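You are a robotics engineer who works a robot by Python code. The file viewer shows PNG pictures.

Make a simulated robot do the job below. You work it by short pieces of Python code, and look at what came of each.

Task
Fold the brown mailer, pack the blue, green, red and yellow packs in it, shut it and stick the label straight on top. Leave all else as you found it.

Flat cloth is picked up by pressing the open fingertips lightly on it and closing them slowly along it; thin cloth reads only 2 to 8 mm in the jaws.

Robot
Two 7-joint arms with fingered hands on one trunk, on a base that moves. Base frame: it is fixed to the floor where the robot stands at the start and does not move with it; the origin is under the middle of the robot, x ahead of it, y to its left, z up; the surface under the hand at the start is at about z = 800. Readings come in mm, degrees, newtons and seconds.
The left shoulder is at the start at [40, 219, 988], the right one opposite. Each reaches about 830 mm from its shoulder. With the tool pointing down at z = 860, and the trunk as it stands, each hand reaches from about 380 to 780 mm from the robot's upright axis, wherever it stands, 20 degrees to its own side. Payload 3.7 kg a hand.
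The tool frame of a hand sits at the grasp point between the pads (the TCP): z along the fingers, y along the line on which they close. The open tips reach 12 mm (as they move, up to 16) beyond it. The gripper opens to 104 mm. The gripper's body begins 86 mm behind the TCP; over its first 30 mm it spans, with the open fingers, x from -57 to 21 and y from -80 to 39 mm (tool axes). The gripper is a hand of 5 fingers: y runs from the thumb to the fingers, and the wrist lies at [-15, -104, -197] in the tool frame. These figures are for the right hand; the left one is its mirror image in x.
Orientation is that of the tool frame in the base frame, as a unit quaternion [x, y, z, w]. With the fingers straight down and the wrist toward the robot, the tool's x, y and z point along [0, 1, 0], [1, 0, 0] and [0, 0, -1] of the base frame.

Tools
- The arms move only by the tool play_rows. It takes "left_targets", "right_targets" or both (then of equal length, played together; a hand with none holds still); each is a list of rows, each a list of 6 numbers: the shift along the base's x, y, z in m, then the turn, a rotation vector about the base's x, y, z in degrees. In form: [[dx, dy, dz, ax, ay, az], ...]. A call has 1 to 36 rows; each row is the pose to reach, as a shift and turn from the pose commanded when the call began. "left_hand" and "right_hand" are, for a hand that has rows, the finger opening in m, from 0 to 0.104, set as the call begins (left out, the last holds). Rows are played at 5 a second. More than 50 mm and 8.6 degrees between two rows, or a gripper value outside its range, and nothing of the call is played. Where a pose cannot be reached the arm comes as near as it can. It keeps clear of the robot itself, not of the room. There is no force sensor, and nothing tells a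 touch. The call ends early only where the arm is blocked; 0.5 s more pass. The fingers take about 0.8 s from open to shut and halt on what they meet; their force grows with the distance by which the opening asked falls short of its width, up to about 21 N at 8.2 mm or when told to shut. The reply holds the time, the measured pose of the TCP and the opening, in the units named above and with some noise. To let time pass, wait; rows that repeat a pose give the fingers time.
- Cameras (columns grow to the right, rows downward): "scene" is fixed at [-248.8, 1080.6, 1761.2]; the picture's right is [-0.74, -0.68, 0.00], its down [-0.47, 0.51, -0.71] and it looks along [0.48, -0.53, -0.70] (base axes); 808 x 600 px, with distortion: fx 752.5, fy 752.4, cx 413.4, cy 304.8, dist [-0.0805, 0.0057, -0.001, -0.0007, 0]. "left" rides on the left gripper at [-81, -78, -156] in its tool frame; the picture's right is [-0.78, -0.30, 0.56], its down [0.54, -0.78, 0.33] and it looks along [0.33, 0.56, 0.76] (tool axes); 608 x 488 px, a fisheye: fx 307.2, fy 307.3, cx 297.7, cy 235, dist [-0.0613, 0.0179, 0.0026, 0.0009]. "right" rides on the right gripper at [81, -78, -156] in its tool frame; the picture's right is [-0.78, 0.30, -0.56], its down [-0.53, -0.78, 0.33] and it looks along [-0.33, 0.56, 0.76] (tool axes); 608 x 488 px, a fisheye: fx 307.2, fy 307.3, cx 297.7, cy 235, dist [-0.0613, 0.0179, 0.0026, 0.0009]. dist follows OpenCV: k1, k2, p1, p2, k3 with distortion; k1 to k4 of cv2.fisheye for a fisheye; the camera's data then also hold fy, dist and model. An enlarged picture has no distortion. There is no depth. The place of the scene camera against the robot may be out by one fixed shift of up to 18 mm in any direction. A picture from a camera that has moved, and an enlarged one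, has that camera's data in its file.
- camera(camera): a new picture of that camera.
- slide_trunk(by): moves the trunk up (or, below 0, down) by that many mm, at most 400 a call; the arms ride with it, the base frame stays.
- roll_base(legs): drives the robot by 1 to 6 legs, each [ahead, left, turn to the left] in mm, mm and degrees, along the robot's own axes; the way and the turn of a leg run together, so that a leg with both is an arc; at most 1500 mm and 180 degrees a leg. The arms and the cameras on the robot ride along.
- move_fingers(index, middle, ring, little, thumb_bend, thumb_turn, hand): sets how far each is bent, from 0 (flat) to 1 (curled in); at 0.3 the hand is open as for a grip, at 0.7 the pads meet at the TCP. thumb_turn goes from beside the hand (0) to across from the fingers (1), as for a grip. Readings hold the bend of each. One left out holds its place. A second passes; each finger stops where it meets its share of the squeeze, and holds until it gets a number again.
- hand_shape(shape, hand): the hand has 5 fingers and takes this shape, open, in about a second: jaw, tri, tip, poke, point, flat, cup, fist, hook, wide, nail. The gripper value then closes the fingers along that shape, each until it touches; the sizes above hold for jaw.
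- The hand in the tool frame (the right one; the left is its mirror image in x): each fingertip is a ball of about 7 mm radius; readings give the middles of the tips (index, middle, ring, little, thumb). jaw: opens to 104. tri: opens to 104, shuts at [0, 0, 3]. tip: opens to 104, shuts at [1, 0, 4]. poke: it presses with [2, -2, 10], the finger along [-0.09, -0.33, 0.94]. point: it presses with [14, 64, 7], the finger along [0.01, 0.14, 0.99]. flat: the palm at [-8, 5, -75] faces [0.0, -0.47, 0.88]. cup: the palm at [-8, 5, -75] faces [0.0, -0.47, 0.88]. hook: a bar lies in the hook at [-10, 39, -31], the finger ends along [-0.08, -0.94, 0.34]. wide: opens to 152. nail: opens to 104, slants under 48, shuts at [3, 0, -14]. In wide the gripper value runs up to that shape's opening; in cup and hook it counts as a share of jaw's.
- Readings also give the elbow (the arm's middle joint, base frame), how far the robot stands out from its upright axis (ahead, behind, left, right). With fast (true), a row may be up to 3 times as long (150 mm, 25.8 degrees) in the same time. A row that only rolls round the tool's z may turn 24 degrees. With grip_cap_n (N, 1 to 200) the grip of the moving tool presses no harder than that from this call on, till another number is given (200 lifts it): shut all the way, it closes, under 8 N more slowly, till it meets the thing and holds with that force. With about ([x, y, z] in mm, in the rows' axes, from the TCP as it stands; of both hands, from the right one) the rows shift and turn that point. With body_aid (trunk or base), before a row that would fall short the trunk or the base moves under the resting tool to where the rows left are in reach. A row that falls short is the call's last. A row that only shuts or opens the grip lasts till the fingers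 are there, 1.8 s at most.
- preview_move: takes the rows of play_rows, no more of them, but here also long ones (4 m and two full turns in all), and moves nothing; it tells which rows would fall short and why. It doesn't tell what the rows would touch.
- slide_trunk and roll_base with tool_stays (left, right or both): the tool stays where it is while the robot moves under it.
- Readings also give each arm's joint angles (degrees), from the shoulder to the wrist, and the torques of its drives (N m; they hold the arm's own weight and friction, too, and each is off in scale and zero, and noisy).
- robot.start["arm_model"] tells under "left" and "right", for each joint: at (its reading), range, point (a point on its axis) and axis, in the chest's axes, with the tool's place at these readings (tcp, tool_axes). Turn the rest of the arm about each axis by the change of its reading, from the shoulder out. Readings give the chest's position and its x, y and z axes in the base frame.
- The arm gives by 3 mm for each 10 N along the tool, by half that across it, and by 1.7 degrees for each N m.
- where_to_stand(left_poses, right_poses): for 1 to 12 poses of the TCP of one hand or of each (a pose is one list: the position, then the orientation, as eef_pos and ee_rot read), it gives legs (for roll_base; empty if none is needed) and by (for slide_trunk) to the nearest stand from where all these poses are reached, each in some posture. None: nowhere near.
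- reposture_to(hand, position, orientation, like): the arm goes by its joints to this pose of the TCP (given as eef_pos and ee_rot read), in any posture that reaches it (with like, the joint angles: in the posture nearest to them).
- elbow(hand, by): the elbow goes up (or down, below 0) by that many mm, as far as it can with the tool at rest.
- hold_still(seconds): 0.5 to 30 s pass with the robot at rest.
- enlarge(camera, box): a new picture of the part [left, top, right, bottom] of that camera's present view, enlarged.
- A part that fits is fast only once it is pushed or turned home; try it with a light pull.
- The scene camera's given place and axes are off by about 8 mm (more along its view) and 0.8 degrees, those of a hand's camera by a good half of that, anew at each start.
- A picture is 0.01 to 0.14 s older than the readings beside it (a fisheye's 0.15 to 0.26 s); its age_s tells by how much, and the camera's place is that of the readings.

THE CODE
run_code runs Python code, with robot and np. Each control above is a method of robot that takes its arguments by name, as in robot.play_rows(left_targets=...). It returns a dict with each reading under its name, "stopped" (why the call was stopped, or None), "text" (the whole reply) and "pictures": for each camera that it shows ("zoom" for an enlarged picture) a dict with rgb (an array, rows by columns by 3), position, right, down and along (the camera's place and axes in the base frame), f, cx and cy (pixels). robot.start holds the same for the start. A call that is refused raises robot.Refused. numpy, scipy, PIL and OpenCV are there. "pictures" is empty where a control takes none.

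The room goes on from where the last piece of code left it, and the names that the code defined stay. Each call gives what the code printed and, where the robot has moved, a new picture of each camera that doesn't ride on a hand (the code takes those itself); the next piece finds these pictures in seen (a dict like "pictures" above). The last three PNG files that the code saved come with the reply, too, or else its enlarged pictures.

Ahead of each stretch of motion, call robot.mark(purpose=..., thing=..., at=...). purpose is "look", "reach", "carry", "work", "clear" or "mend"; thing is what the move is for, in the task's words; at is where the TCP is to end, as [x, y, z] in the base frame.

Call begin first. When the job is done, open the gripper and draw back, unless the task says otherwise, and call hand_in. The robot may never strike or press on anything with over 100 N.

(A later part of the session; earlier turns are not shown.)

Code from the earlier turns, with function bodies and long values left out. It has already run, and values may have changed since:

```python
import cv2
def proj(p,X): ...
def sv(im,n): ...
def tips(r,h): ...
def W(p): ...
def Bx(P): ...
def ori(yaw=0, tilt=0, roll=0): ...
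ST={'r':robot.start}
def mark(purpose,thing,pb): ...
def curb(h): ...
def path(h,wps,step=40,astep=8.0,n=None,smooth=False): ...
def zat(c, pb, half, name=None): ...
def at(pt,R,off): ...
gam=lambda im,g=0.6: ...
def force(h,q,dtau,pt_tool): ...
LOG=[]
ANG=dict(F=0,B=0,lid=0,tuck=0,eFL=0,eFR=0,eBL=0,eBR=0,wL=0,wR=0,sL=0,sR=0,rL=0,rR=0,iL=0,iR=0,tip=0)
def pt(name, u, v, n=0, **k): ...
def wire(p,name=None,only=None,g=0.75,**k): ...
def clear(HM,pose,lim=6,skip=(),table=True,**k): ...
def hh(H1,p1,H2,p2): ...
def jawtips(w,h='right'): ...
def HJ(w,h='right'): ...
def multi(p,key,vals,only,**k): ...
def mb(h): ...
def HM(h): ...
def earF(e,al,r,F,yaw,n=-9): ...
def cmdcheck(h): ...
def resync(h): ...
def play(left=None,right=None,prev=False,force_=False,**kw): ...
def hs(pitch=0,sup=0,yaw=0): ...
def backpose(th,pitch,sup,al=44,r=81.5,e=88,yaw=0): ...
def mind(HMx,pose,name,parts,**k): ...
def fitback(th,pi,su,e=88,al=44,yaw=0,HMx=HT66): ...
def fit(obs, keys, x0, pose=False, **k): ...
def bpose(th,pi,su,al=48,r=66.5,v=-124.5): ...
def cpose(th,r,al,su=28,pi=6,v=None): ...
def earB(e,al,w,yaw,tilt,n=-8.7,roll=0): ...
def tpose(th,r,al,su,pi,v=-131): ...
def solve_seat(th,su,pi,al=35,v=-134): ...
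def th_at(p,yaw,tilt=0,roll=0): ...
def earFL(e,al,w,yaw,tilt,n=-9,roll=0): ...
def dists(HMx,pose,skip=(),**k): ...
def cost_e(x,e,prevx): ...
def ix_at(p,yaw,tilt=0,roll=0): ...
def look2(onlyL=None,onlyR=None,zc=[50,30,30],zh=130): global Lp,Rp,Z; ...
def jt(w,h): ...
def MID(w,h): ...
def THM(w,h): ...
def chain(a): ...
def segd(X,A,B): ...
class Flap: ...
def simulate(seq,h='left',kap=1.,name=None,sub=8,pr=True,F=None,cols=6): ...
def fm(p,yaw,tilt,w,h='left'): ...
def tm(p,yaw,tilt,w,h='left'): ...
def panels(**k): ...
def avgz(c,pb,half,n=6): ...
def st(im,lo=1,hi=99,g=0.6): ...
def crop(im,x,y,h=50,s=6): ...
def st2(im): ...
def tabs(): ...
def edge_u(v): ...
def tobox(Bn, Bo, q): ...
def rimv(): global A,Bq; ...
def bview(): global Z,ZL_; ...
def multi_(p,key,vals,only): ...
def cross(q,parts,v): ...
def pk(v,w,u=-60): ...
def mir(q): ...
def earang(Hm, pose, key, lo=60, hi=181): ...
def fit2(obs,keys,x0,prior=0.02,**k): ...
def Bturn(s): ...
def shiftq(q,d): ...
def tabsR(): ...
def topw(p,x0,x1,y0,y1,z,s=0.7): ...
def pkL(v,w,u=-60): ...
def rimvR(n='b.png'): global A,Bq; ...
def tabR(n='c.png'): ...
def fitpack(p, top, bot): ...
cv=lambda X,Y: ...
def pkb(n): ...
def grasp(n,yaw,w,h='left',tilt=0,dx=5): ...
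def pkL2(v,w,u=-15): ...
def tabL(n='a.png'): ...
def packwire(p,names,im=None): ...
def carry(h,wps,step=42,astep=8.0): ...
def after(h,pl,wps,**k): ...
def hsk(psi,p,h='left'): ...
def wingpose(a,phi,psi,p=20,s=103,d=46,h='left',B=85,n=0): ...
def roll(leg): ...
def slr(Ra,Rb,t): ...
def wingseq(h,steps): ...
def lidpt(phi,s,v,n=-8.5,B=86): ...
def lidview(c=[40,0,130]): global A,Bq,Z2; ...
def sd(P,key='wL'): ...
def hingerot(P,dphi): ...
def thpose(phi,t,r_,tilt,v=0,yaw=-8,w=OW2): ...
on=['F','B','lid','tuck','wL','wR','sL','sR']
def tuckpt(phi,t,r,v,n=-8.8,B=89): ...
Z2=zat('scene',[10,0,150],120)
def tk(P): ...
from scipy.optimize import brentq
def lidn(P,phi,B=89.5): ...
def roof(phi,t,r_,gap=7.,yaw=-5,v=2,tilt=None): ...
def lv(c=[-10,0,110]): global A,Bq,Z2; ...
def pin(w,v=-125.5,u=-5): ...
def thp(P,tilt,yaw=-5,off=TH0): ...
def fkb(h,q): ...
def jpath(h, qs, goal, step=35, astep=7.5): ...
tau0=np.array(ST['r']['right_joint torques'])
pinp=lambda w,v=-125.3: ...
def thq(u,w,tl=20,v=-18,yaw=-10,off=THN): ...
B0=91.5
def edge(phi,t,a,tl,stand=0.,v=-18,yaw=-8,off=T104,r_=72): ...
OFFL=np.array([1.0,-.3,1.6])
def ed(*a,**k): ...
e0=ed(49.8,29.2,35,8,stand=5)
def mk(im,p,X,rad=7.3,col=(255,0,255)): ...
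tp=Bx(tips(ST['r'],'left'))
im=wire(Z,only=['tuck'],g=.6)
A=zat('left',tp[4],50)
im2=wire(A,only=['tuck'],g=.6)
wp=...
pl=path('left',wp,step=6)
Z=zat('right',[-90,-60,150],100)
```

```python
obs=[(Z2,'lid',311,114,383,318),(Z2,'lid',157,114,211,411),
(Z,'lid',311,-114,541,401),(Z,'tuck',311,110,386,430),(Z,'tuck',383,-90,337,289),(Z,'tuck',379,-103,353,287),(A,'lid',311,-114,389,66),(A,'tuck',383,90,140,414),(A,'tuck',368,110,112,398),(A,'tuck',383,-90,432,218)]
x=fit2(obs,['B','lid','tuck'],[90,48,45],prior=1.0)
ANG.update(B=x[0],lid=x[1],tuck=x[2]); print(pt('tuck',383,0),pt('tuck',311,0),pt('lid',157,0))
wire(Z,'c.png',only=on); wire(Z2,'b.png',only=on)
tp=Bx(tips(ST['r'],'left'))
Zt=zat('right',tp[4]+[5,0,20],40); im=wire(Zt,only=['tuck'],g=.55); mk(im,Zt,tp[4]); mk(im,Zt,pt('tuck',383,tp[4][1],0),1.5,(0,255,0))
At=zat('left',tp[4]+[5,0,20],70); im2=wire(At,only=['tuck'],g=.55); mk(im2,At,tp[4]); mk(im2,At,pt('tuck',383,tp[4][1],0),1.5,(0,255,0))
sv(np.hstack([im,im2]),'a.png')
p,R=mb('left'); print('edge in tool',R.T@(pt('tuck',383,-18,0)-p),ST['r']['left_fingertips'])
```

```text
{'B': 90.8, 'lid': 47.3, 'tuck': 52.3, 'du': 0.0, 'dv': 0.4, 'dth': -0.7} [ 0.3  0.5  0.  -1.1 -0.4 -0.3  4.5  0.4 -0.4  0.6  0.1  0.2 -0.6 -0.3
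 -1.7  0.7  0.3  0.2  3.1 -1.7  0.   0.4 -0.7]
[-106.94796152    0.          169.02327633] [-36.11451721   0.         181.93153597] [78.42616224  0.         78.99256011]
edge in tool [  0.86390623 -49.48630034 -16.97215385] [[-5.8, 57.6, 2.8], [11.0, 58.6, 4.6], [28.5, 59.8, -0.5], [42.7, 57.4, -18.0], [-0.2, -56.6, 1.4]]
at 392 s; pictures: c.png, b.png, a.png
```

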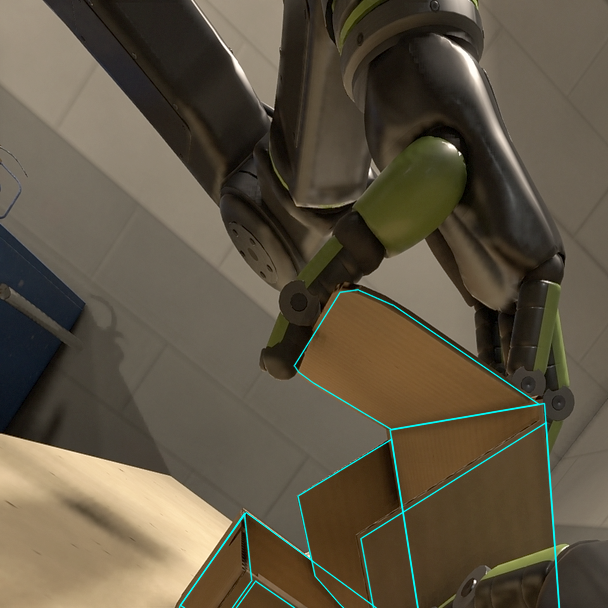

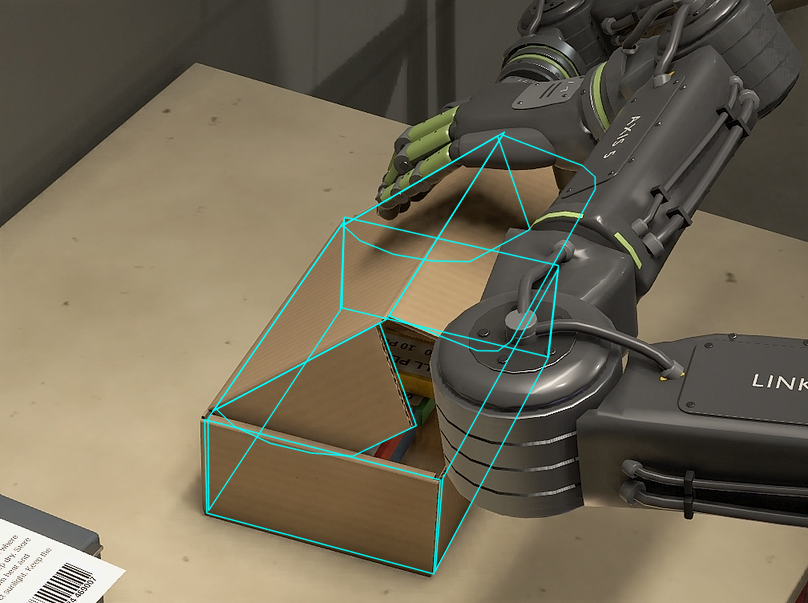

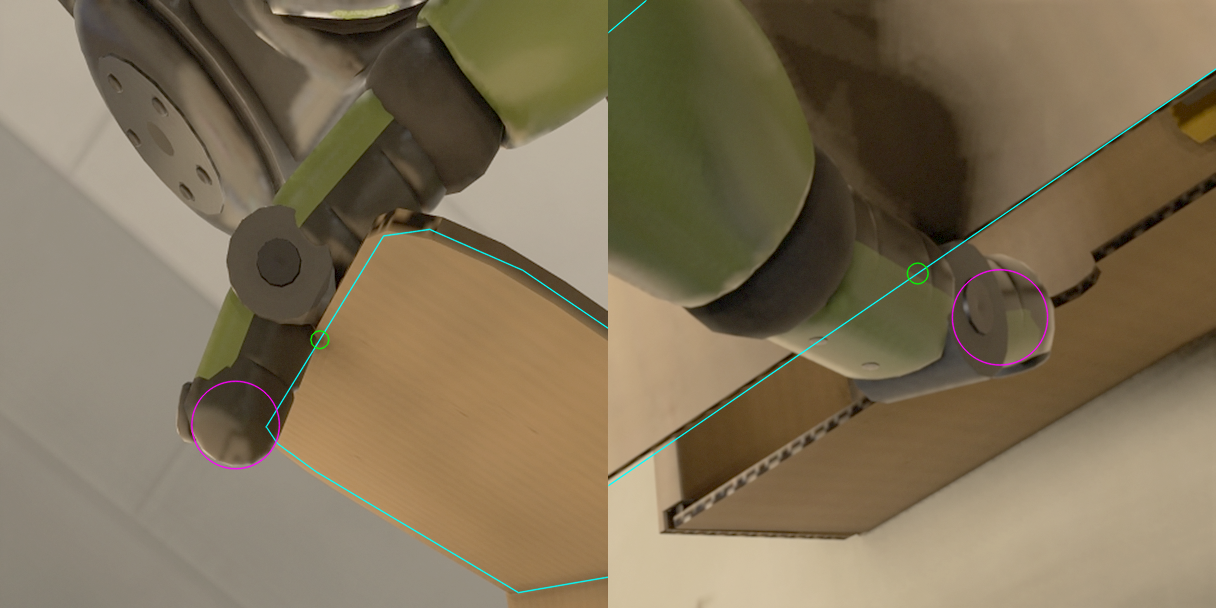

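```python
B0=90.8
EO=np.array([0.5,-49.5,-17.]); HLn=HM('left')
def eg(phi,t,tl,off=EO,v=-18,yaw=-8):
    E=pt('tuck',383,v,0,B=B0,lid=phi-(B0-90),tuck=t); return at(E,ori(yaw,tl),off),E.round(1)
def info(phi,t,tl,off=EO):
    P,E=eg(phi,t,tl,off); cr=P[1].T@(pt('tuck',311,-18,0,B=B0,lid=phi-(B0-90),tuck=t)-P[0])
    F=P[0]+P[1]@np.array([11,58.6,4.6]); F0=P[0]+P[1]@np.array([-5.8,57.6,2.8])
    print(phi,t,tl,'tip',E[[0,2]],'ball',(P[0]+P[1]@np.array([0,-56.6,1.4]))[[0,2]].round(1),'crease(tool)',cr[1:].round(),'mid s,n',np.round(lidn(F,phi,B0),1),'idx',np.round(lidn(F0,phi,B0),1),[c for c in clear(HLn,P,lim=5,B=B0,lid=phi-(B0-90),tuck=t) if 'th3' not in c or 'F-' in c])
for a in [(48.1,52.3,12.5),(48.5,62,14),(49,72,16),(49.5,82,18),(50,92,19),(50,100,19),(50,108,19),(52,92,17),(52,100,17),(52,108,17),(54,100,15)]: info(*a)
```

```text
48.1 52.3 12.5 tip [-107.   168.8] ball [-110.   149.3] crease(tool) [ 22. -15.] mid s,n [117.3  18.6] idx [121.   17.3] ['tuck-th2 -3']
48.5 62 14 tip [-104.4  155.8] ball [-106.8  136.2] crease(tool) [ 21. -25.] mid s,n [108.5  13.5] idx [112.3  12.2] ['lid-idx3 4', 'tuck-th2 -3']
49 72 16 tip [-99.5 142.9] ball [-101.3  123.3] crease(tool) [ 19. -36.] mid s,n [99.  10.7] idx [102.8   9.3] ['lid-idx3 1', 'lid-mid3 2', 'tuck-th2 -3']
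49.5 82 18 tip [-92.6 131.3] ball [-93.7 111.6] crease(tool) [ 16. -46.] mid s,n [88.8  9.8] idx [92.6  8.4] ['lid-idx3 -0', 'lid-mid3 1', 'tuck-th2 -3']
50 92 19 tip [-83.9 121.2] ball [-84.7 101.5] crease(tool) [ 10. -56.] mid s,n [77.   9.8] idx [80.8  8.4] ['lid-idx3 -0', 'lid-mid3 1', 'tuck-th2 -3']
50 100 19 tip [-75.6 115.6] ball [-76.3  95.9] crease(tool) [  5. -64.] mid s,n [67.  10.9] idx [70.8  9.5] ['lid-idx3 1', 'lid-mid3 2', 'lid-palm 3', 'tuck-th2 -3', 'tuck-palm 3']
50 108 19 tip [-66.5 111.2] ball [-67.3  91.5] crease(tool) [ -3. -71.] mid s,n [57.3 13.3] idx [61.1 11.9] ['lid-idx3 3', 'lid-mid3 5', 'lid-palm 0', 'tuck-th1 5', 'tuck-th2 -3', 'tuck-palm 0']
52 92 17 tip [-85.3 115.6] ball [-86.7  95.9] crease(tool) [  8. -60.] mid s,n [71.5  4.4] idx [75.4  3.2] ['lid-idx3 -5', 'lid-mid2 5', 'lid-mid3 -4', 'lid-ring3 1', 'lid-palm 5', 'tuck-th2 -3', 'tuck-palm 5']
52 100 17 tip [-76.7 110.2] ball [-78.2  90.6] crease(tool) [  1. -68.] mid s,n [61.5  5.5] idx [65.4  4.3] ['F-th3 3', 'lid-idx3 -4', 'lid-mid3 -3', 'lid-ring3 2', 'lid-palm 2', 'tuck-th2 -3', 'tuck-palm 2']
52 108 17 tip [-67.6 106.1] ball [-69.   86.5] crease(tool) [ -6. -75.] mid s,n [51.7  7.9] idx [55.6  6.7] ['F-th3 5', 'lid-idx3 -2', 'lid-mid3 -1', 'lid-ring3 5', 'lid-th1 3', 'lid-palm -1', 'tuck-th1 1', 'tuck-th2 -3', 'tuck-palm -1']
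54 100 15 tip [-77.7 104.8] ball [-79.9  85.2] crease(tool) [ -3. -71.] mid s,n [56.4 -0.3] idx [60.3 -1.3] ['F-th3 -3', 'lid-idx2 1', 'lid-idx3 -7', 'lid-mid2 1', 'lid-mid3 -8', 'lid-ring3 -3', 'lid-palm 0', 'tuck-th1 5', 'tuck-th2 -3', 'tuck-palm 0']
at 392 s; pictures: none, as the robot has not moved
```

```python
OFFL=np.array([0.,-.2,1.8])
def eg_(*a,**k):
    (p,R),_=eg(*a,**k); return (p-OFFL,R)
wp=[eg_(*a) for a in [(48.3,62,14.5),(48.7,72,17),(49.2,82,19),(49.7,92,20)]]
pl=path('left',wp,step=7)
mark('work','tuck flap of the mailer (fold it)',wp[-1][0])
r=play(left=pl)
ANG.update(B=B0,lid=49.7-.8,tuck=92)
lv(); Z=zat('right',[-70,-60,140],110); sv(wire(Z,only=on),'c.png')
print(force('right',r['right_joint angles'],np.array(r['right_joint torques'])-tau0,MID(70,'right')))
```

```text
t 394.5 stopped None
left [-31.7 -25.5 124. ]  err [0.3 0.  2.8] [-0.1 -0.2 -0.2] w 94.5 jaw bend [0.29, 0.3, 0.3, 0.3, 0.38, 0.97]
   tips [[23.7, -39.7, 143.0], [26.5, -23.5, 140.8], [27.8, -5.3, 145.1], [21.6, 9.9, 160.7], [-83.8, -17.7, 103.2]]
   q [77.3, 9.4, -89.5, 105.7, 20.4, -89.7, 87.7] tau [15.1, 0.05, 5.96, -0.23, -1.24, -0.04, 0.04] elbow [-181.  307.  266.]
(array([ -0.6,  -1.3, -16.9]), array([-0.34,  0.17, -0.23,  0.16,  0.07, -0.01, -0.03]))
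at 396 s; pictures: scene, b.png, a.png, c.png
```

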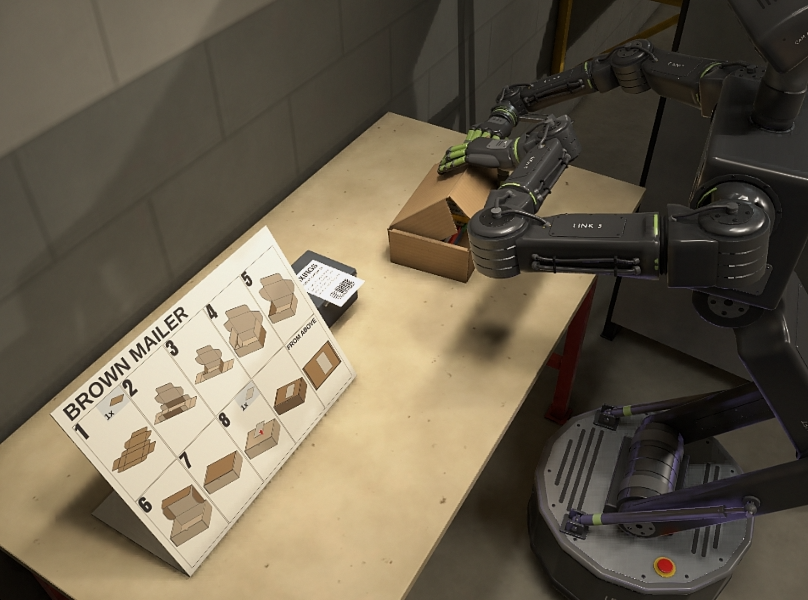

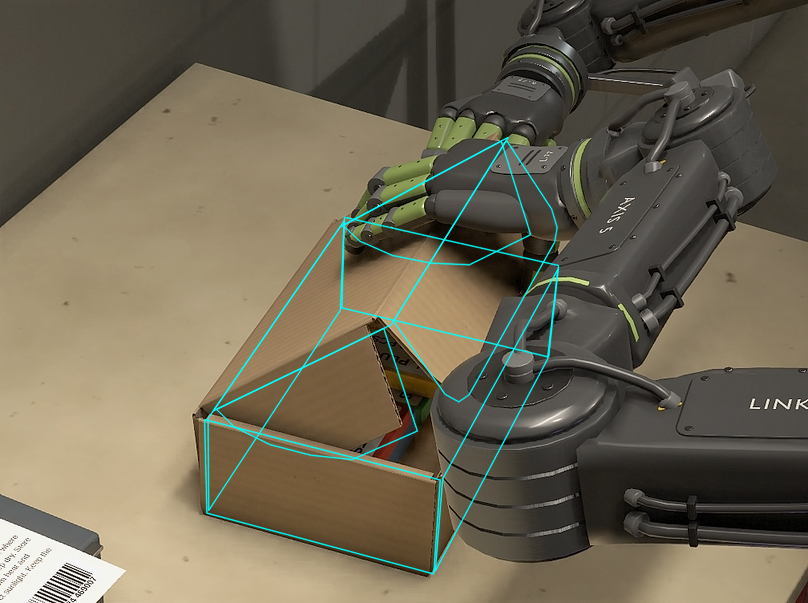

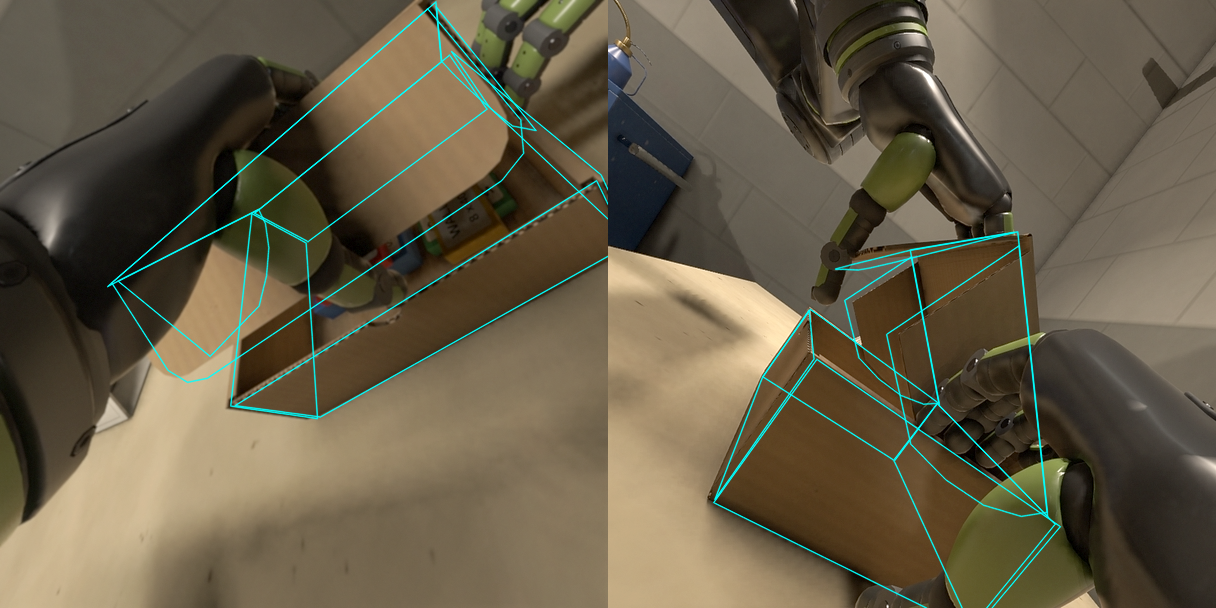

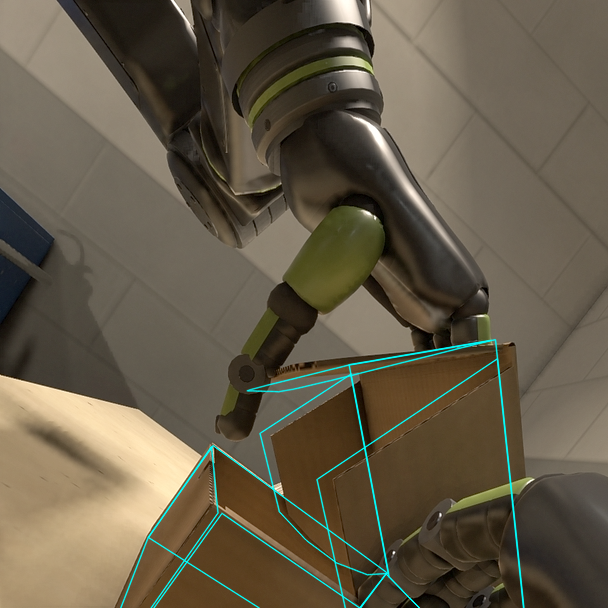

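```python
obs=[(Z2,'lid',311,114,376,316),(Z2,'lid',157,114,203,409),(Z2,'lid',157,-114,340,219),
(Z,'lid',311,-114,514,345),(Z,'tuck',311,110,358,378),(A,'tuck',383,90,185,372),(A,'tuck',368,110,155,357),(A,'tuck',383,-90,490,172),(A,'tuck',368,-110,509,122),(A,'tuck',311,-110,420,6)]
x=fit2(obs,['B','lid','tuck'],[85,52,85],prior=1.0)
ANG.update(B=x[0],lid=x[1],tuck=x[2]); print(pt('tuck',383,0),pt('tuck',311,0),pt('lid',157,0))
wire(Z,'c.png',only=on); wire(Z2,'b.png',only=on)
tp=Bx(tips(ST['r'],'left'))
Zt=zat('right',tp[4]+[10,0,25],50); im=wire(Zt,only=['tuck','F'],g=.55); mk(im,Zt,tp[4]); mk(im,Zt,pt('tuck',383,tp[4][1],0),1.5,(0,255,0))
im2=wire(A,only=['tuck','F'],g=.55); mk(im2,A,tp[4]); mk(im2,A,pt('tuck',383,tp[4][1],0),1.5,(0,255,0))
sv(np.hstack([im,im2]),'a.png')
p,R=mb('left'); print('edge in tool',R.T@(pt('tuck',383,-18,0)-p),'crease',R.T@(pt('tuck',311,-18,0)-p),ST['r']['left_fingertips'])
print([np.round(lidn(t_,x[0]+x[1]-90,x[0]),1) for t_ in tp])
```

```text
{'B': 86.6, 'lid': 51.8, 'tuck': 84.7, 'du': -0.1, 'dv': -0.2, 'dth': -1.4} [-1.1  1.  -0.4 -2.2 -2.3  3.8 -1.9 -0.5  4.1 -4.6  3.  -0.3 -0.7  2.
  0.1  1.1  0.6 -4.6 -0.5 -1.8 -0.1 -0.2 -1.4]
[-83.76875357   0.         131.67319652] [-31.27027488   0.         180.94702056] [84.03666542  0.         78.86710326]
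edge in tool [-1.09698673e-02 -4.67546022e+01 -2.54068623e+01] crease [  7.43836241  19.03886527 -53.68630874] [[-6.1, 59.9, 1.8], [10.3, 59.6, 4.0], [28.5, 59.8, -0.5], [42.7, 57.4, -18.0], [0.3, -56.7, 1.3]]
[array([87.7,  8.1]), array([84.1,  8.3]), array([86. , 12.3]), array([101. ,  19.9]), array([141.8, -93.1])]
at 398 s; pictures: c.png, b.png, a.png
```

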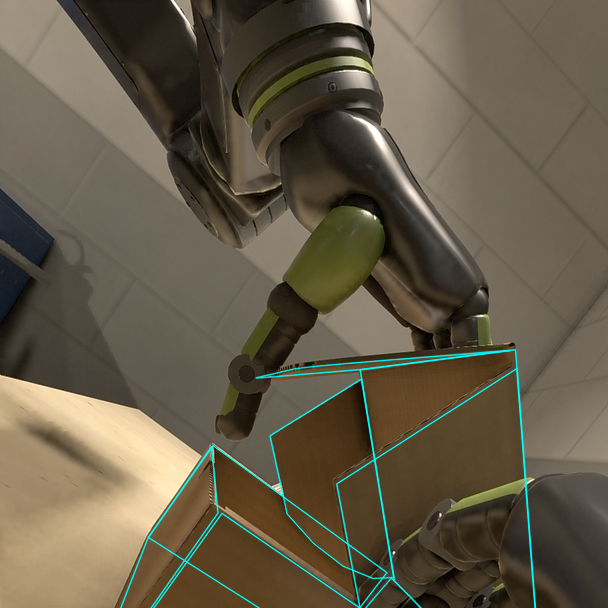

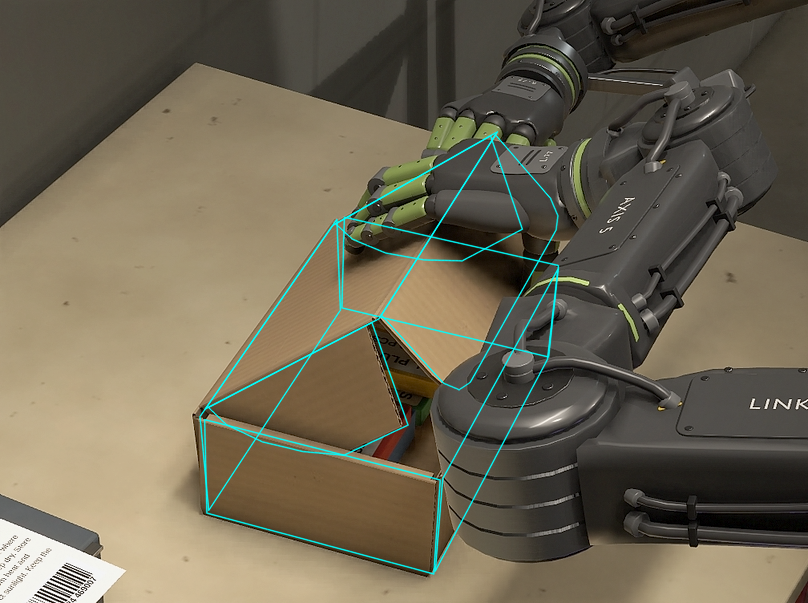

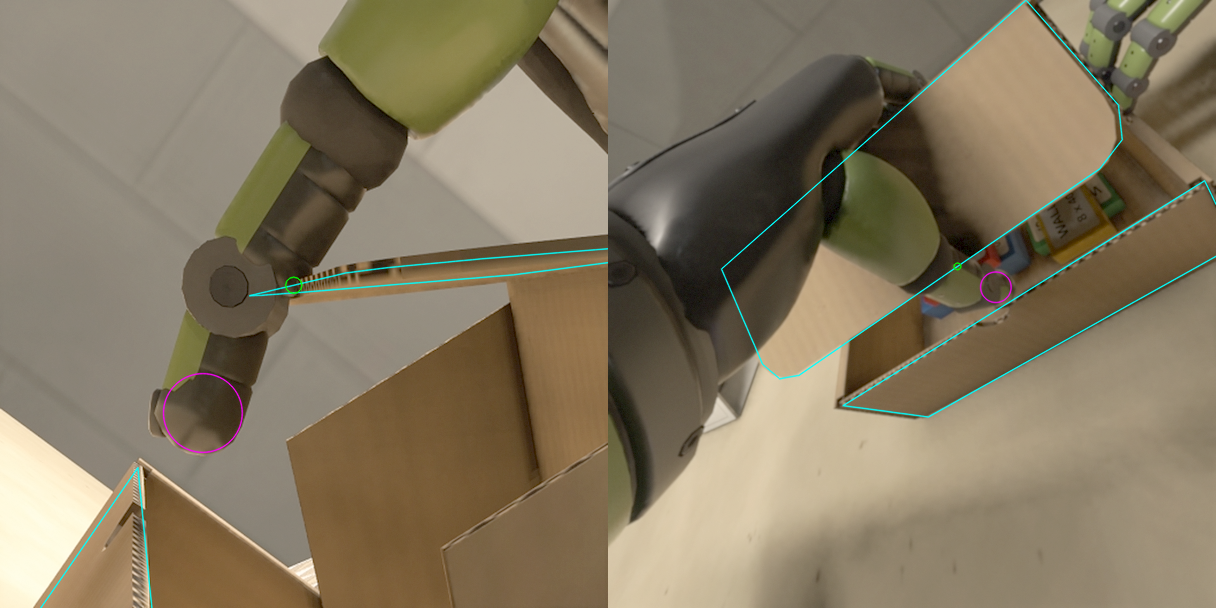

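```python
B0=86.6; HLn=HM('left'); FT=np.array([[-6.1,59.9,1.8],[10.3,59.6,4.0]]); TB=np.array([.3,-56.7,1.3])
def ftilt(mkpose,phi,gap=8.2):
    f=lambda tl:min(lidn(mkpose(tl)[0]+mkpose(tl)[1]@x_,phi,B0)[1] for x_ in FT)-gap
    return brentq(f,-40,50)
def egp(phi,t,off,gap=8.2,show=True):
    mkp=lambda tl:eg(phi,t,tl,np.array([0,*off]))[0]
    tl=ftilt(mkp,phi,gap)
    if show: info(phi,t,round(tl,1),np.array([0,*off]))
    return mkp(tl)
def fcp(phi,t,r_,gap=8.2,show=True):
    T=pt('tuck',311+r_,-18,-9.8,B=B0,lid=phi-(B0-90),tuck=t); mkp=lambda tl:at(T,ori(-8,tl),TB); tl=ftilt(mkp,phi,gap); P=mkp(tl)
    if show: print(phi,t,round(tl,1),'tip',pt('tuck',383,-18,0,B=B0,lid=phi-(B0-90),tuck=t)[[0,2]].round(1),'ball',T[[0,2]].round(1),'s',np.round(lidn(P[0]+P[1]@FT[1],phi,B0),1),[c for c in clear(HLn,P,lim=4,B=B0,lid=phi-(B0-90),tuck=t) if 'idx3' not in c and 'mid3' not in c])
    return P
for a in [(48.4,84.7,(-46.8,-25.4)),(48,93,(-46.8,-25.4)),(47.5,101,(-46.8,-25.4)),(47.5,105,(-46.8,-25.4)),(50,104,(-48,-17)),(53,103,(-48.5,-8)),(55,102,(-48.5,1))]: egp(*a)
for a in [(57,101,70),(60,101,62),(64,100,54),(68,98,46)]: fcp(*a)
```

```text
48.4 84.7 20.2 tip [-83.6 131.9] ball [-83.6 103.4] crease(tool) [ 19. -54.] mid s,n [84.1  7.3] idx [87.9  5.8] ['lid-idx3 -0', 'lid-mid3 -0', 'lid-ring3 4', 'tuck-th2 -3']
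48 93 20.0 tip [-75.7 126. ] ball [-75.7  97.4] crease(tool) [ 15. -63.] mid s,n [73.9  7.4] idx [77.7  5.8] ['lid-idx3 -0', 'lid-mid3 -0', 'lid-ring3 4', 'lid-palm 0', 'tuck-th2 -3', 'tuck-palm 0']
47.5 101 18.5 tip [-67.1 121.5] ball [-67.8  93. ] crease(tool) [  8. -72.] mid s,n [62.6  7.3] idx [66.4  5.7] ['lid-idx3 -0', 'lid-mid3 -0', 'lid-ring3 4', 'lid-palm -5', 'tuck-th2 -3', 'tuck-palm -5']
47.5 105 17.7 tip [-62.7 119. ] ball [-63.9  90.5] crease(tool) [  4. -76.] mid s,n [56.6  7.3] idx [60.4  5.8] ['lid-idx3 -0', 'lid-mid3 -0', 'lid-ring3 4', 'lid-palm -7', 'tuck-th1 4', 'tuck-th2 -3', 'tuck-palm -7']
50 104 16.3 tip [-65.4 113.1] ball [-68.5  93.1] crease(tool) [  0. -70.] mid s,n [59.1  7.1] idx [62.9  5.8] ['lid-idx3 -0', 'lid-mid3 -0', 'lid-ring3 4', 'lid-palm -0', 'tuck-th2 -1', 'tuck-palm -0']
53 103 15.2 tip [-68.2 105.8] ball [-73.5  94.6] crease(tool) [ -3. -64.] mid s,n [61.8  7. ] idx [65.7  6. ] ['lid-idx3 -0', 'lid-mid3 -0', 'lid-ring3 4', 'tuck-th2 4']
55 102 13.1 tip [-70.2 100.9] ball [-77.9  98.7] crease(tool) [ -6. -57.] mid s,n [64.4  7.2] idx [68.3  6.3] ['lid-idx3 0', 'lid-mid3 -0', 'lid-ring3 4']
57 101 10.9 tip [-72.  96.] ball [-80.4 101.5] s [64.3  8.2] ['tuck-th3 1']
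60 101 8.8 tip [-72.7  87.8] ball [-78.7 100.4] s [59.2  8.2] ['tuck-th3 1']
64 100 8.1 tip [-74.2  77.2] ball [-78.6  97.2] s [56.2  8.2] ['tuck-th3 1']
68 98 7.6 tip [-76.1  66.7] ball [-79.3  94.3] s [54.6  8.2] ['tuck-th3 1']
at 398 s; pictures: none, as the robot has not moved
```

```python
seen_={}
for r_ in LOG:
    for h in ('left','right'):
        if h+'_bend' in r_:
            b=r_[h+'_bend']; T=r_[h+'_fingertips']
            if b[5]>.9: seen_.setdefault(round(b[4],2),(h,r_[h+'_shape'],T[4]))
for k in sorted(seen_): print(k,seen_[k])
seen_={}
for r_ in LOG:
    for h in ('left','right'):
        if h+'_bend' in r_:
            b=r_[h+'_bend']; T=r_[h+'_fingertips']; seen_.setdefault(round(b[1]*20)/20,(h,r_[h+'_shape'],T[1]))
for k in sorted(seen_): print(k,seen_[k])
```

```text
0.19 ('left', 'jaw', [-1.2, -56.1, 1.6])
0.25 ('right', 'fingers', [-23.9, -64.2, -4.2])
0.26 ('right', 'fingers', [-23.9, -64.2, -4.2])
0.3 ('left', 'jaw', [0.1, -60.0, 0.9])
0.31 ('right', 'jaw', [-0.3, -59.2, 1.7])
0.32 ('right', 'nail', [-0.6, -58.3, 1.7])
0.33 ('left', 'jaw', [0.1, -60.0, 0.9])
0.34 ('right', 'nail', [0.9, -55.9, 2.6])
0.35 ('left', 'jaw', [-0.2, -51.3, 3.3])
0.36 ('left', 'jaw', [0.2, -50.6, 4.0])
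0.37 ('left', 'jaw', [0.5, -50.9, 2.7])
0.38 ('left', 'jaw', [0.3, -56.7, 2.3])
0.39 ('right', 'fingers', [8.4, -52.1, 1.6])
0.4 ('right', 'nail', [0.6, -40.8, -1.1])
0.41 ('right', 'nail', [-0.9, -29.2, -14.9])
0.42 ('right', 'nail', [1.4, -29.6, -15.1])
0.43 ('right', 'nail', [3.0, -28.7, -15.9])
0.44 ('right', 'jaw', [-0.4, -42.0, 3.4])
0.45 ('left', 'jaw', [0.0, -41.1, 2.8])
0.46 ('left', 'jaw', [0.0, -41.1, 2.8])
0.47 ('right', 'nail', [0.3, -39.5, 3.0])
0.48 ('left', 'jaw', [0.2, -37.3, 3.2])
0.49 ('right', 'jaw', [0.4, -37.4, 3.1])
0.5 ('right', 'jaw', [-0.5, -32.6, 3.1])
0.52 ('left', 'jaw', [1.4, -31.3, 2.3])
0.53 ('right', 'jaw', [0.9, -30.2, 2.9])
0.54 ('left', 'jaw', [-0.8, -30.9, 3.1])
0.55 ('right', 'nail', [5.1, -23.0, 1.5])
0.56 ('left', 'jaw', [-0.2, -26.7, 2.9])
0.57 ('right', 'jaw', [0.5, -23.7, 3.9])
0.58 ('left', 'jaw', [-0.3, -21.5, 1.7])
0.59 ('right', 'jaw', [0.8, -20.1, 1.9])
0.6 ('left', 'jaw', [-0.9, -22.4, 2.9])
0.61 ('left', 'jaw', [0.4, -20.9, 2.7])
0.62 ('left', 'jaw', [-1.4, -12.7, 2.3])
0.63 ('left', 'jaw', [-0.4, -13.4, 1.1])
0.64 ('left', 'jaw', [-1.3, -12.7, 1.8])
0.65 ('left', 'jaw', [-1.8, -6.1, 0.2])
0.67 ('left', 'jaw', [0.3, -5.0, -0.1])
0.68 ('left', 'jaw', [-0.9, -5.9, 0.8])
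0.69 ('left', 'fingers', [1.8, -6.8, 2.7])
0.7 ('left', 'jaw', [0.0, -3.5, 1.7])
0.71 ('left', 'jaw', [-0.4, -3.8, 1.9])
0.75 ('left', 'jaw', [0.1, -4.7, 1.2])
0.77 ('left', 'jaw', [-1.1, -4.1, 0.2])
0.79 ('left', 'jaw', [-0.6, -3.1, -0.3])
1.0 ('right', 'poke', [10.0, 0.6, -38.6])
0.3 ('left', 'jaw', [10.3, 59.2, 4.8])
0.35 ('left', 'jaw', [10.7, 49.7, 3.9])
0.4 ('left', 'jaw', [8.3, 49.4, 4.2])
0.45 ('left', 'jaw', [10.6, 36.8, 4.0])
0.5 ('left', 'jaw', [11.3, 35.5, 4.1])
0.55 ('left', 'jaw', [11.3, 26.7, 3.0])
0.6 ('left', 'fingers', [10.6, 23.6, 1.3])
0.65 ('left', 'jaw', [10.6, 17.2, 1.7])
0.7 ('left', 'jaw', [11.1, 11.2, 2.5])
0.9 ('right', 'poke', [-9.8, -2.9, -40.6])
0.95 ('right', 'nail', [-9.2, -4.4, -47.8])
1.0 ('right', 'point', [-9.9, -7.3, -55.1])
at 398 s; pictures: none, as the robot has not moved
```

```python
TB=np.array([.3,-61.5,.5]); OFFL=np.array([0.3,0,2.0])
wp=[egp(48.2,92,(-46.8,-25)),egp(49.5,98,(-47.5,-21),gap=7.5),egp(52,101,(-50,-12),gap=7),egp(55,102,(-53,0),gap=6.5),fcp(57.5,102,68,gap=6)]
wp=[(p-OFFL,R) for p,R in wp]
pl=path('left',wp,step=5,astep=2)
mark('work','tuck flap of the mailer (tuck it in)',wp[-1][0])
tl0=np.array(ST['r']['left_joint torques'])
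r=play(left=pl)
ANG.update(B=B0,lid=57.5+90-B0,tuck=102)
lv(); Z=zat('right',[-70,-60,120],110); sv(wire(Z,only=on),'c.png')
print(force('right',r['right_joint angles'],np.array(r['right_joint torques'])-tau0,MID(70,'right')),force('left',r['left_joint angles'],np.array(r['left_joint torques'])-tl0,MID(104,'left')))
```

```text
48.2 92 20.0 tip [-76.8 126.2] ball [-77.  98.] crease(tool) [ 15. -61.] mid s,n [75.2  7.3] idx [79.   5.7] ['lid-idx3 -0', 'lid-mid3 -0', 'lid-ring3 4', 'lid-palm 1', 'tuck-th2 -3', 'tuck-palm 1']
49.5 98 18.3 tip [-71.7 118.2] ball [-73.3  94. ] crease(tool) [  8. -67.] mid s,n [66.8  6.5] idx [70.6  5.1] ['lid-idx3 -1', 'lid-mid3 -1', 'lid-ring3 3', 'lid-palm -1', 'tuck-th2 -2', 'tuck-palm -1']
52 101 14.7 tip [-69.9 109.5] ball [-72.9  94.9] crease(tool) [ -2. -66.] mid s,n [60.9  5.9] idx [64.7  4.8] ['lid-idx3 -1', 'lid-mid3 -1', 'lid-ring3 3', 'tuck-th2 0']
55 102 10.0 tip [-70.2 100.9] ball [-73.5  98.9] crease(tool) [-14. -60.] mid s,n [56.5  5.5] idx [60.4  4.7] ['lid-idx3 -1', 'lid-mid3 -2', 'lid-ring3 3', 'lid-th1 4', 'tuck-th1 4', 'tuck-th2 4']
57.5 102 7.1 tip [-71.   94.2] ball [-78.8 101.3] s [53.7  6. ] ['lid-ring3 2', 'lid-th1 1', 'tuck-th1 1', 'tuck-th3 -4']
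t 401.0 stopped None
left [-17.7 -26.4 117.6]  err [ 1.   0.3 10.2] [-1.  -3.   0.4] w 93.3 jaw bend [0.3, 0.29, 0.3, 0.3, 0.38, 0.97]
   tips [[39.2, -39.5, 125.5], [42.9, -23.5, 125.3], [44.3, -5.9, 128.3], [40.8, 9.1, 145.0], [-74.9, -18.2, 106.5]]
   q [78.2, 8.1, -85.1, 96.9, 32.4, -86.0, 81.0] tau [8.83, -1.16, 1.98, -0.04, 1.62, 0.25, -0.05] elbow [-180.  301.  273.]
(array([ -2.6,  -1.1, -15.6]), array([ 0.  ,  0.36, -0.45,  0.38,  0.09, -0.03, -0.04])) (array([ -2.4,  -2.6, -11.9]), array([ 0.62,  0.26,  0.29, -0.23,  0.1 ,  0.03, -0.02]))
at 403 s; pictures: scene, b.png, a.png, c.png
```

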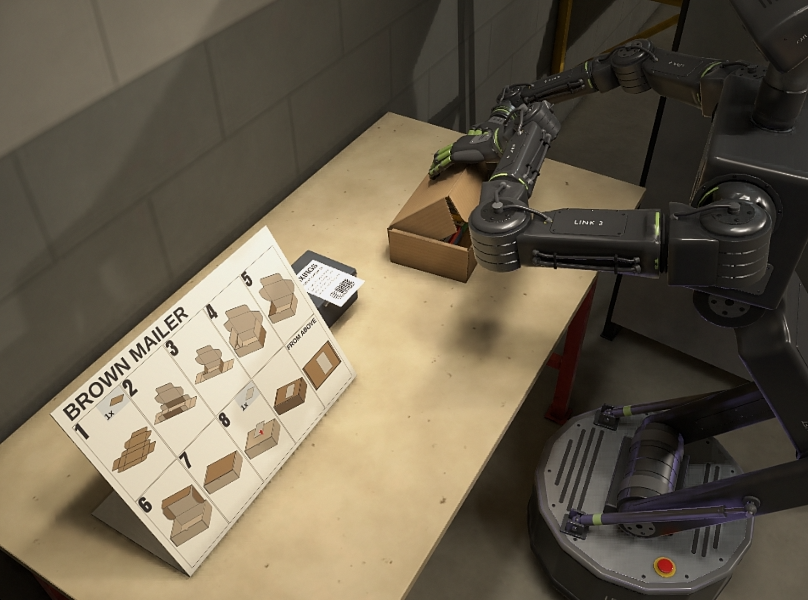

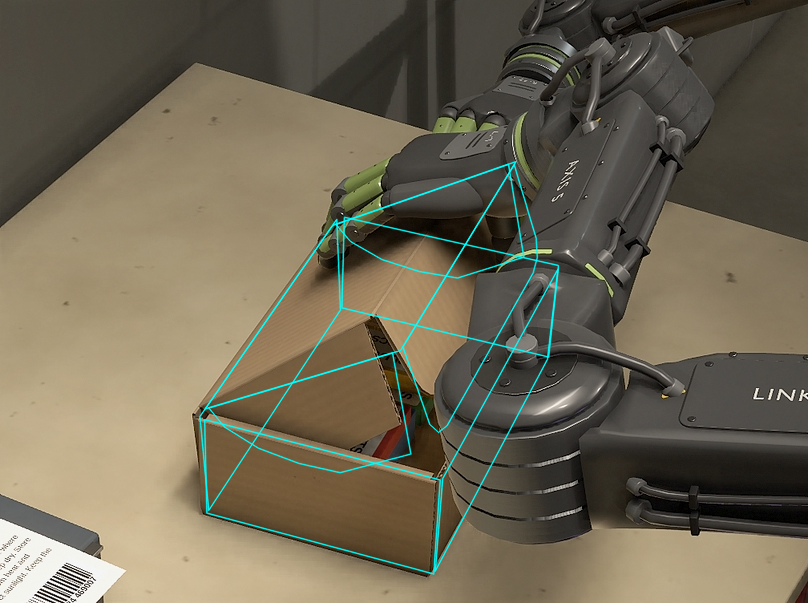

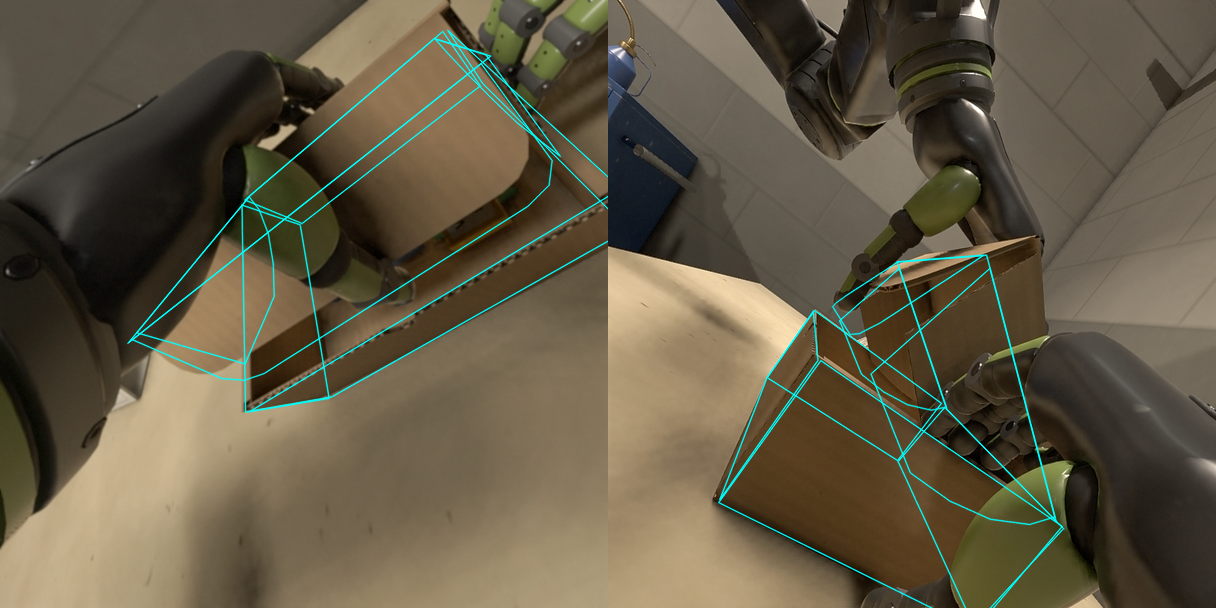

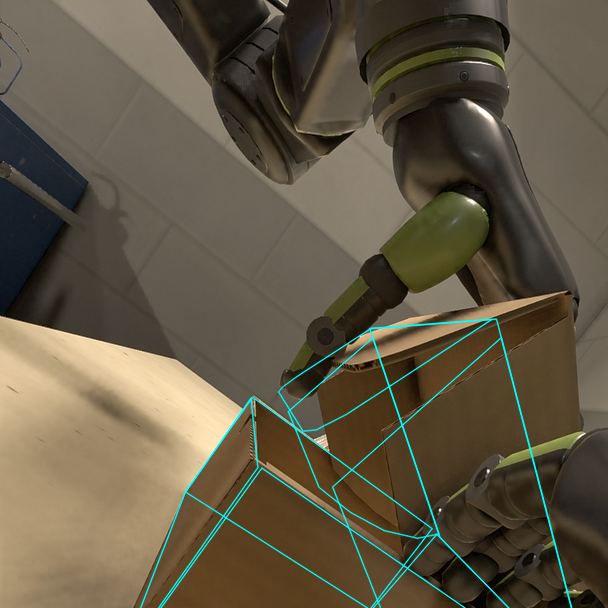

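```python
obs=[(Z2,'lid',311,114,372,314),(Z2,'lid',157,114,203,409),(Z2,'lid',157,-114,340,219),
(Z,'lid',311,-114,570,294),(A,'tuck',383,90,205,373),(A,'tuck',368,110,170,368),(A,'tuck',383,-90,511,186),(A,'tuck',368,-110,527,130),(A,'tuck',311,-110,438,14)]
x=fit2(obs,['B','lid','tuck'],[85,52,95],prior=1.0)
ANG.update(B=x[0],lid=x[1],tuck=x[2]); print(pt('tuck',383,0),pt('tuck',311,0),pt('lid',157,0))
wire(Z,'c.png',only=on)
tp=Bx(tips(ST['r'],'left'))
Zt=zat('right',tp[4]+[10,0,20],40); im=gam(Zt['rgb'],.5).copy(); mk(im,Zt,tp[4]); mk(im,Zt,pt('tuck',383,tp[4][1],0),1.5,(0,255,0))
for X in (tp[4]+[0,0,30],tp[4]+[30,0,0]): cv2.line(im,tuple(proj(Zt,W(tp[4])).astype(int)),tuple(proj(Zt,W(X)).astype(int)),(255,255,0),1)
At=zat('left',tp[4]+[5,0,20],60); im2=gam(At['rgb'],.5).copy(); mk(im2,At,tp[4]); mk(im2,At,pt('tuck',383,tp[4][1],0),1.5,(0,255,0))
sv(np.hstack([im,im2]),'a.png')
p,R=mb('left'); print('edge in tool',R.T@(pt('tuck',383,-18,0)-p),'crease',R.T@(pt('tuck',311,-18,0)-p),ST['r']['left_fingertips'])
print([np.round(lidn(t_,x[0]+x[1]-90,x[0]),1) for t_ in tp])
```

```text
{'B': 87.2, 'lid': 49.5, 'tuck': 97.3, 'du': -0.0, 'dv': -0.1, 'dth': -1.4} [-1.1 -1.3  0.2 -2.1 -1.5  4.  -0.3 -1.6  5.7  0.   0.4  1.  -2.3  1.5
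  0.8 -0.2 -2.1 -3.6 -0.  -0.1 -1.4]
[-71.1133341    0.         126.29371618] [-28.79016927   0.         184.54103129] [83.27099777  0.         78.90820096]
edge in tool [  1.21156765 -51.68124234 -18.0896113 ] crease [  6.24309204  -0.11897312 -68.08977285] [[-5.5, 58.6, 2.5], [10.8, 60.1, 2.8], [28.5, 59.8, -0.5], [42.7, 57.4, -18.0], [0.7, -58.8, 0.8]]
[array([64. ,  3.7]), array([61.2,  6.1]), array([62.2,  9.3]), array([76.2, 19. ]), array([134. , -88.4])]
at 405 s; pictures: c.png, a.png
```

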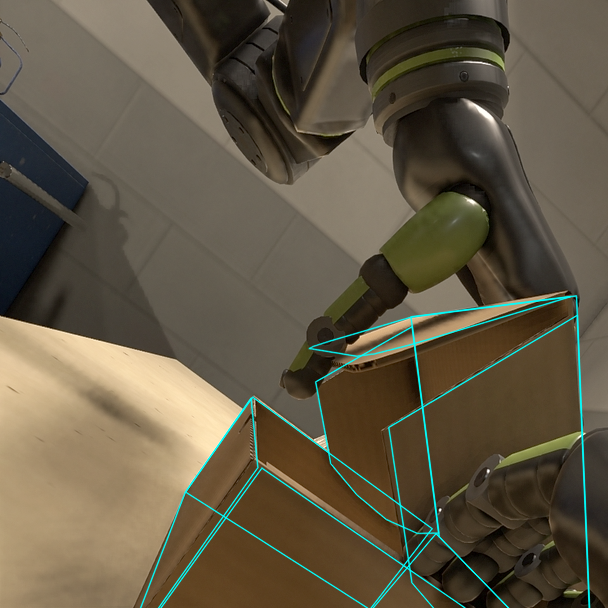

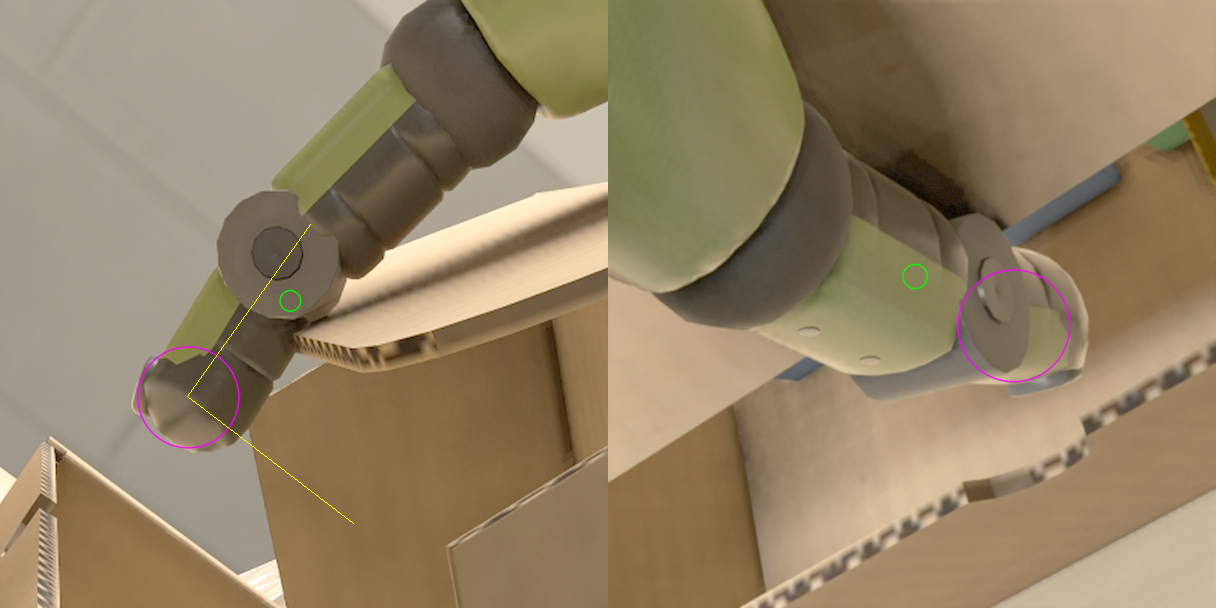

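```python
B0=87.2; FT=np.array([[-5.5,58.6,2.5],[10.8,60.1,2.8]])
off=(-51.7,-18.1)
Pa=egp(46.7,97.3,off,gap=5.); 
pc,Rc=curb('left'); pm,Rm=mb('left')
wp=[]
for t_ in (100,103,106):
    Pb=egp(46.7,t_,off,gap=5.); dR=Pb[1]@Pa[1].T; wp.append((pc+Pb[0]-Pa[0],dR@Rc))
print(Pa[0],pm,[w_[0].round(1) for w_ in wp])
mark('work','tuck flap of the mailer (tuck it in)',wp[-1][0])
r=play(left=wp+[wp[-1]])
ANG.update(B=B0,lid=55+90-B0,tuck=110)
lv(); Z=zat('right',[-70,-60,120],110); sv(wire(Z,only=on),'c.png')
print(force('right',r['right_joint angles'],np.array(r['right_joint torques'])-tau0,MID(70,'right')),force('left',r['left_joint angles'],np.array(r['left_joint torques'])-tl0,MID(104,'left')))
```

```text
46.7 97.3 11.1 tip [-71.1 126.3] ball [-72.2 106.2] crease(tool) [  1. -67.] mid s,n [61.9  5.4] idx [65.6  4. ] ['lid-idx3 -2', 'lid-mid3 -2', 'lid-ring3 2', 'lid-palm 2', 'tuck-th2 -5', 'tuck-palm 2']
46.7 100 10.7 tip [-68.3 124.3] ball [-69.5 104.3] crease(tool) [ -2. -70.] mid s,n [58.   5.3] idx [61.7  3.9] ['lid-idx3 -2', 'lid-mid3 -2', 'lid-ring3 2', 'lid-palm 1', 'tuck-th1 5', 'tuck-th2 -5', 'tuck-palm 1']
46.7 103 10.2 tip [-65.1 122.4] ball [-66.5 102.3] crease(tool) [ -5. -73.] mid s,n [53.6  5.3] idx [57.4  4. ] ['lid-idx3 -2', 'lid-mid3 -2', 'lid-ring3 2', 'lid-th1 5', 'lid-palm 0', 'tuck-th1 2', 'tuck-th2 -5', 'tuck-palm 0']
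46.7 106 9.6 tip [-61.8 120.5] ball [-63.4 100.5] crease(tool) [ -9. -76.] mid s,n [49.2  5.4] idx [52.9  4.1] ['lid-idx3 -2', 'lid-mid3 -2', 'lid-ring3 3', 'lid-th1 0', 'lid-palm -1', 'tuck-th1 -1', 'tuck-th2 -5', 'tuck-palm -1']
[-17.4221387  -25.54557375 118.46422964] [-17.70030969 -26.43331871 117.6       ] [array([-16. , -26.8, 105.1]), array([-12.9, -26.8, 102.7]), array([ -9.7, -26.8, 100.2])]
t 406.2 stopped None
left [ -8.7 -27.6 108. ]  err [ 1.  -0.9  7.8] [-0.6 -1.7  0.3] w 93.5 jaw bend [0.34, 0.32, 0.3, 0.3, 0.36, 0.97]
   tips [[42.9, -41.6, 111.3], [48.7, -23.5, 110.3], [53.9, -7.3, 115.9], [51.2, 7.5, 132.9], [-66.7, -20.9, 99.3]]
   q [77.8, 7.3, -84.6, 92.8, 34.9, -84.2, 78.2] tau [11.15, -0.43, 3.38, -0.7, 0.54, -0.21, -0.15] elbow [-177.  294.  274.]
(array([ -0.8,  -0.2, -15.1]), array([-0.06,  0.34,  0.08,  0.31, -0.  , -0.03,  0.1 ])) (array([-1.4, -0.7, -7.8]), array([ 0.62, -0.15,  0.26, -0.41,  0.08, -0.01, -0.16]))
at 408 s; pictures: scene, b.png, a.png, c.png
```

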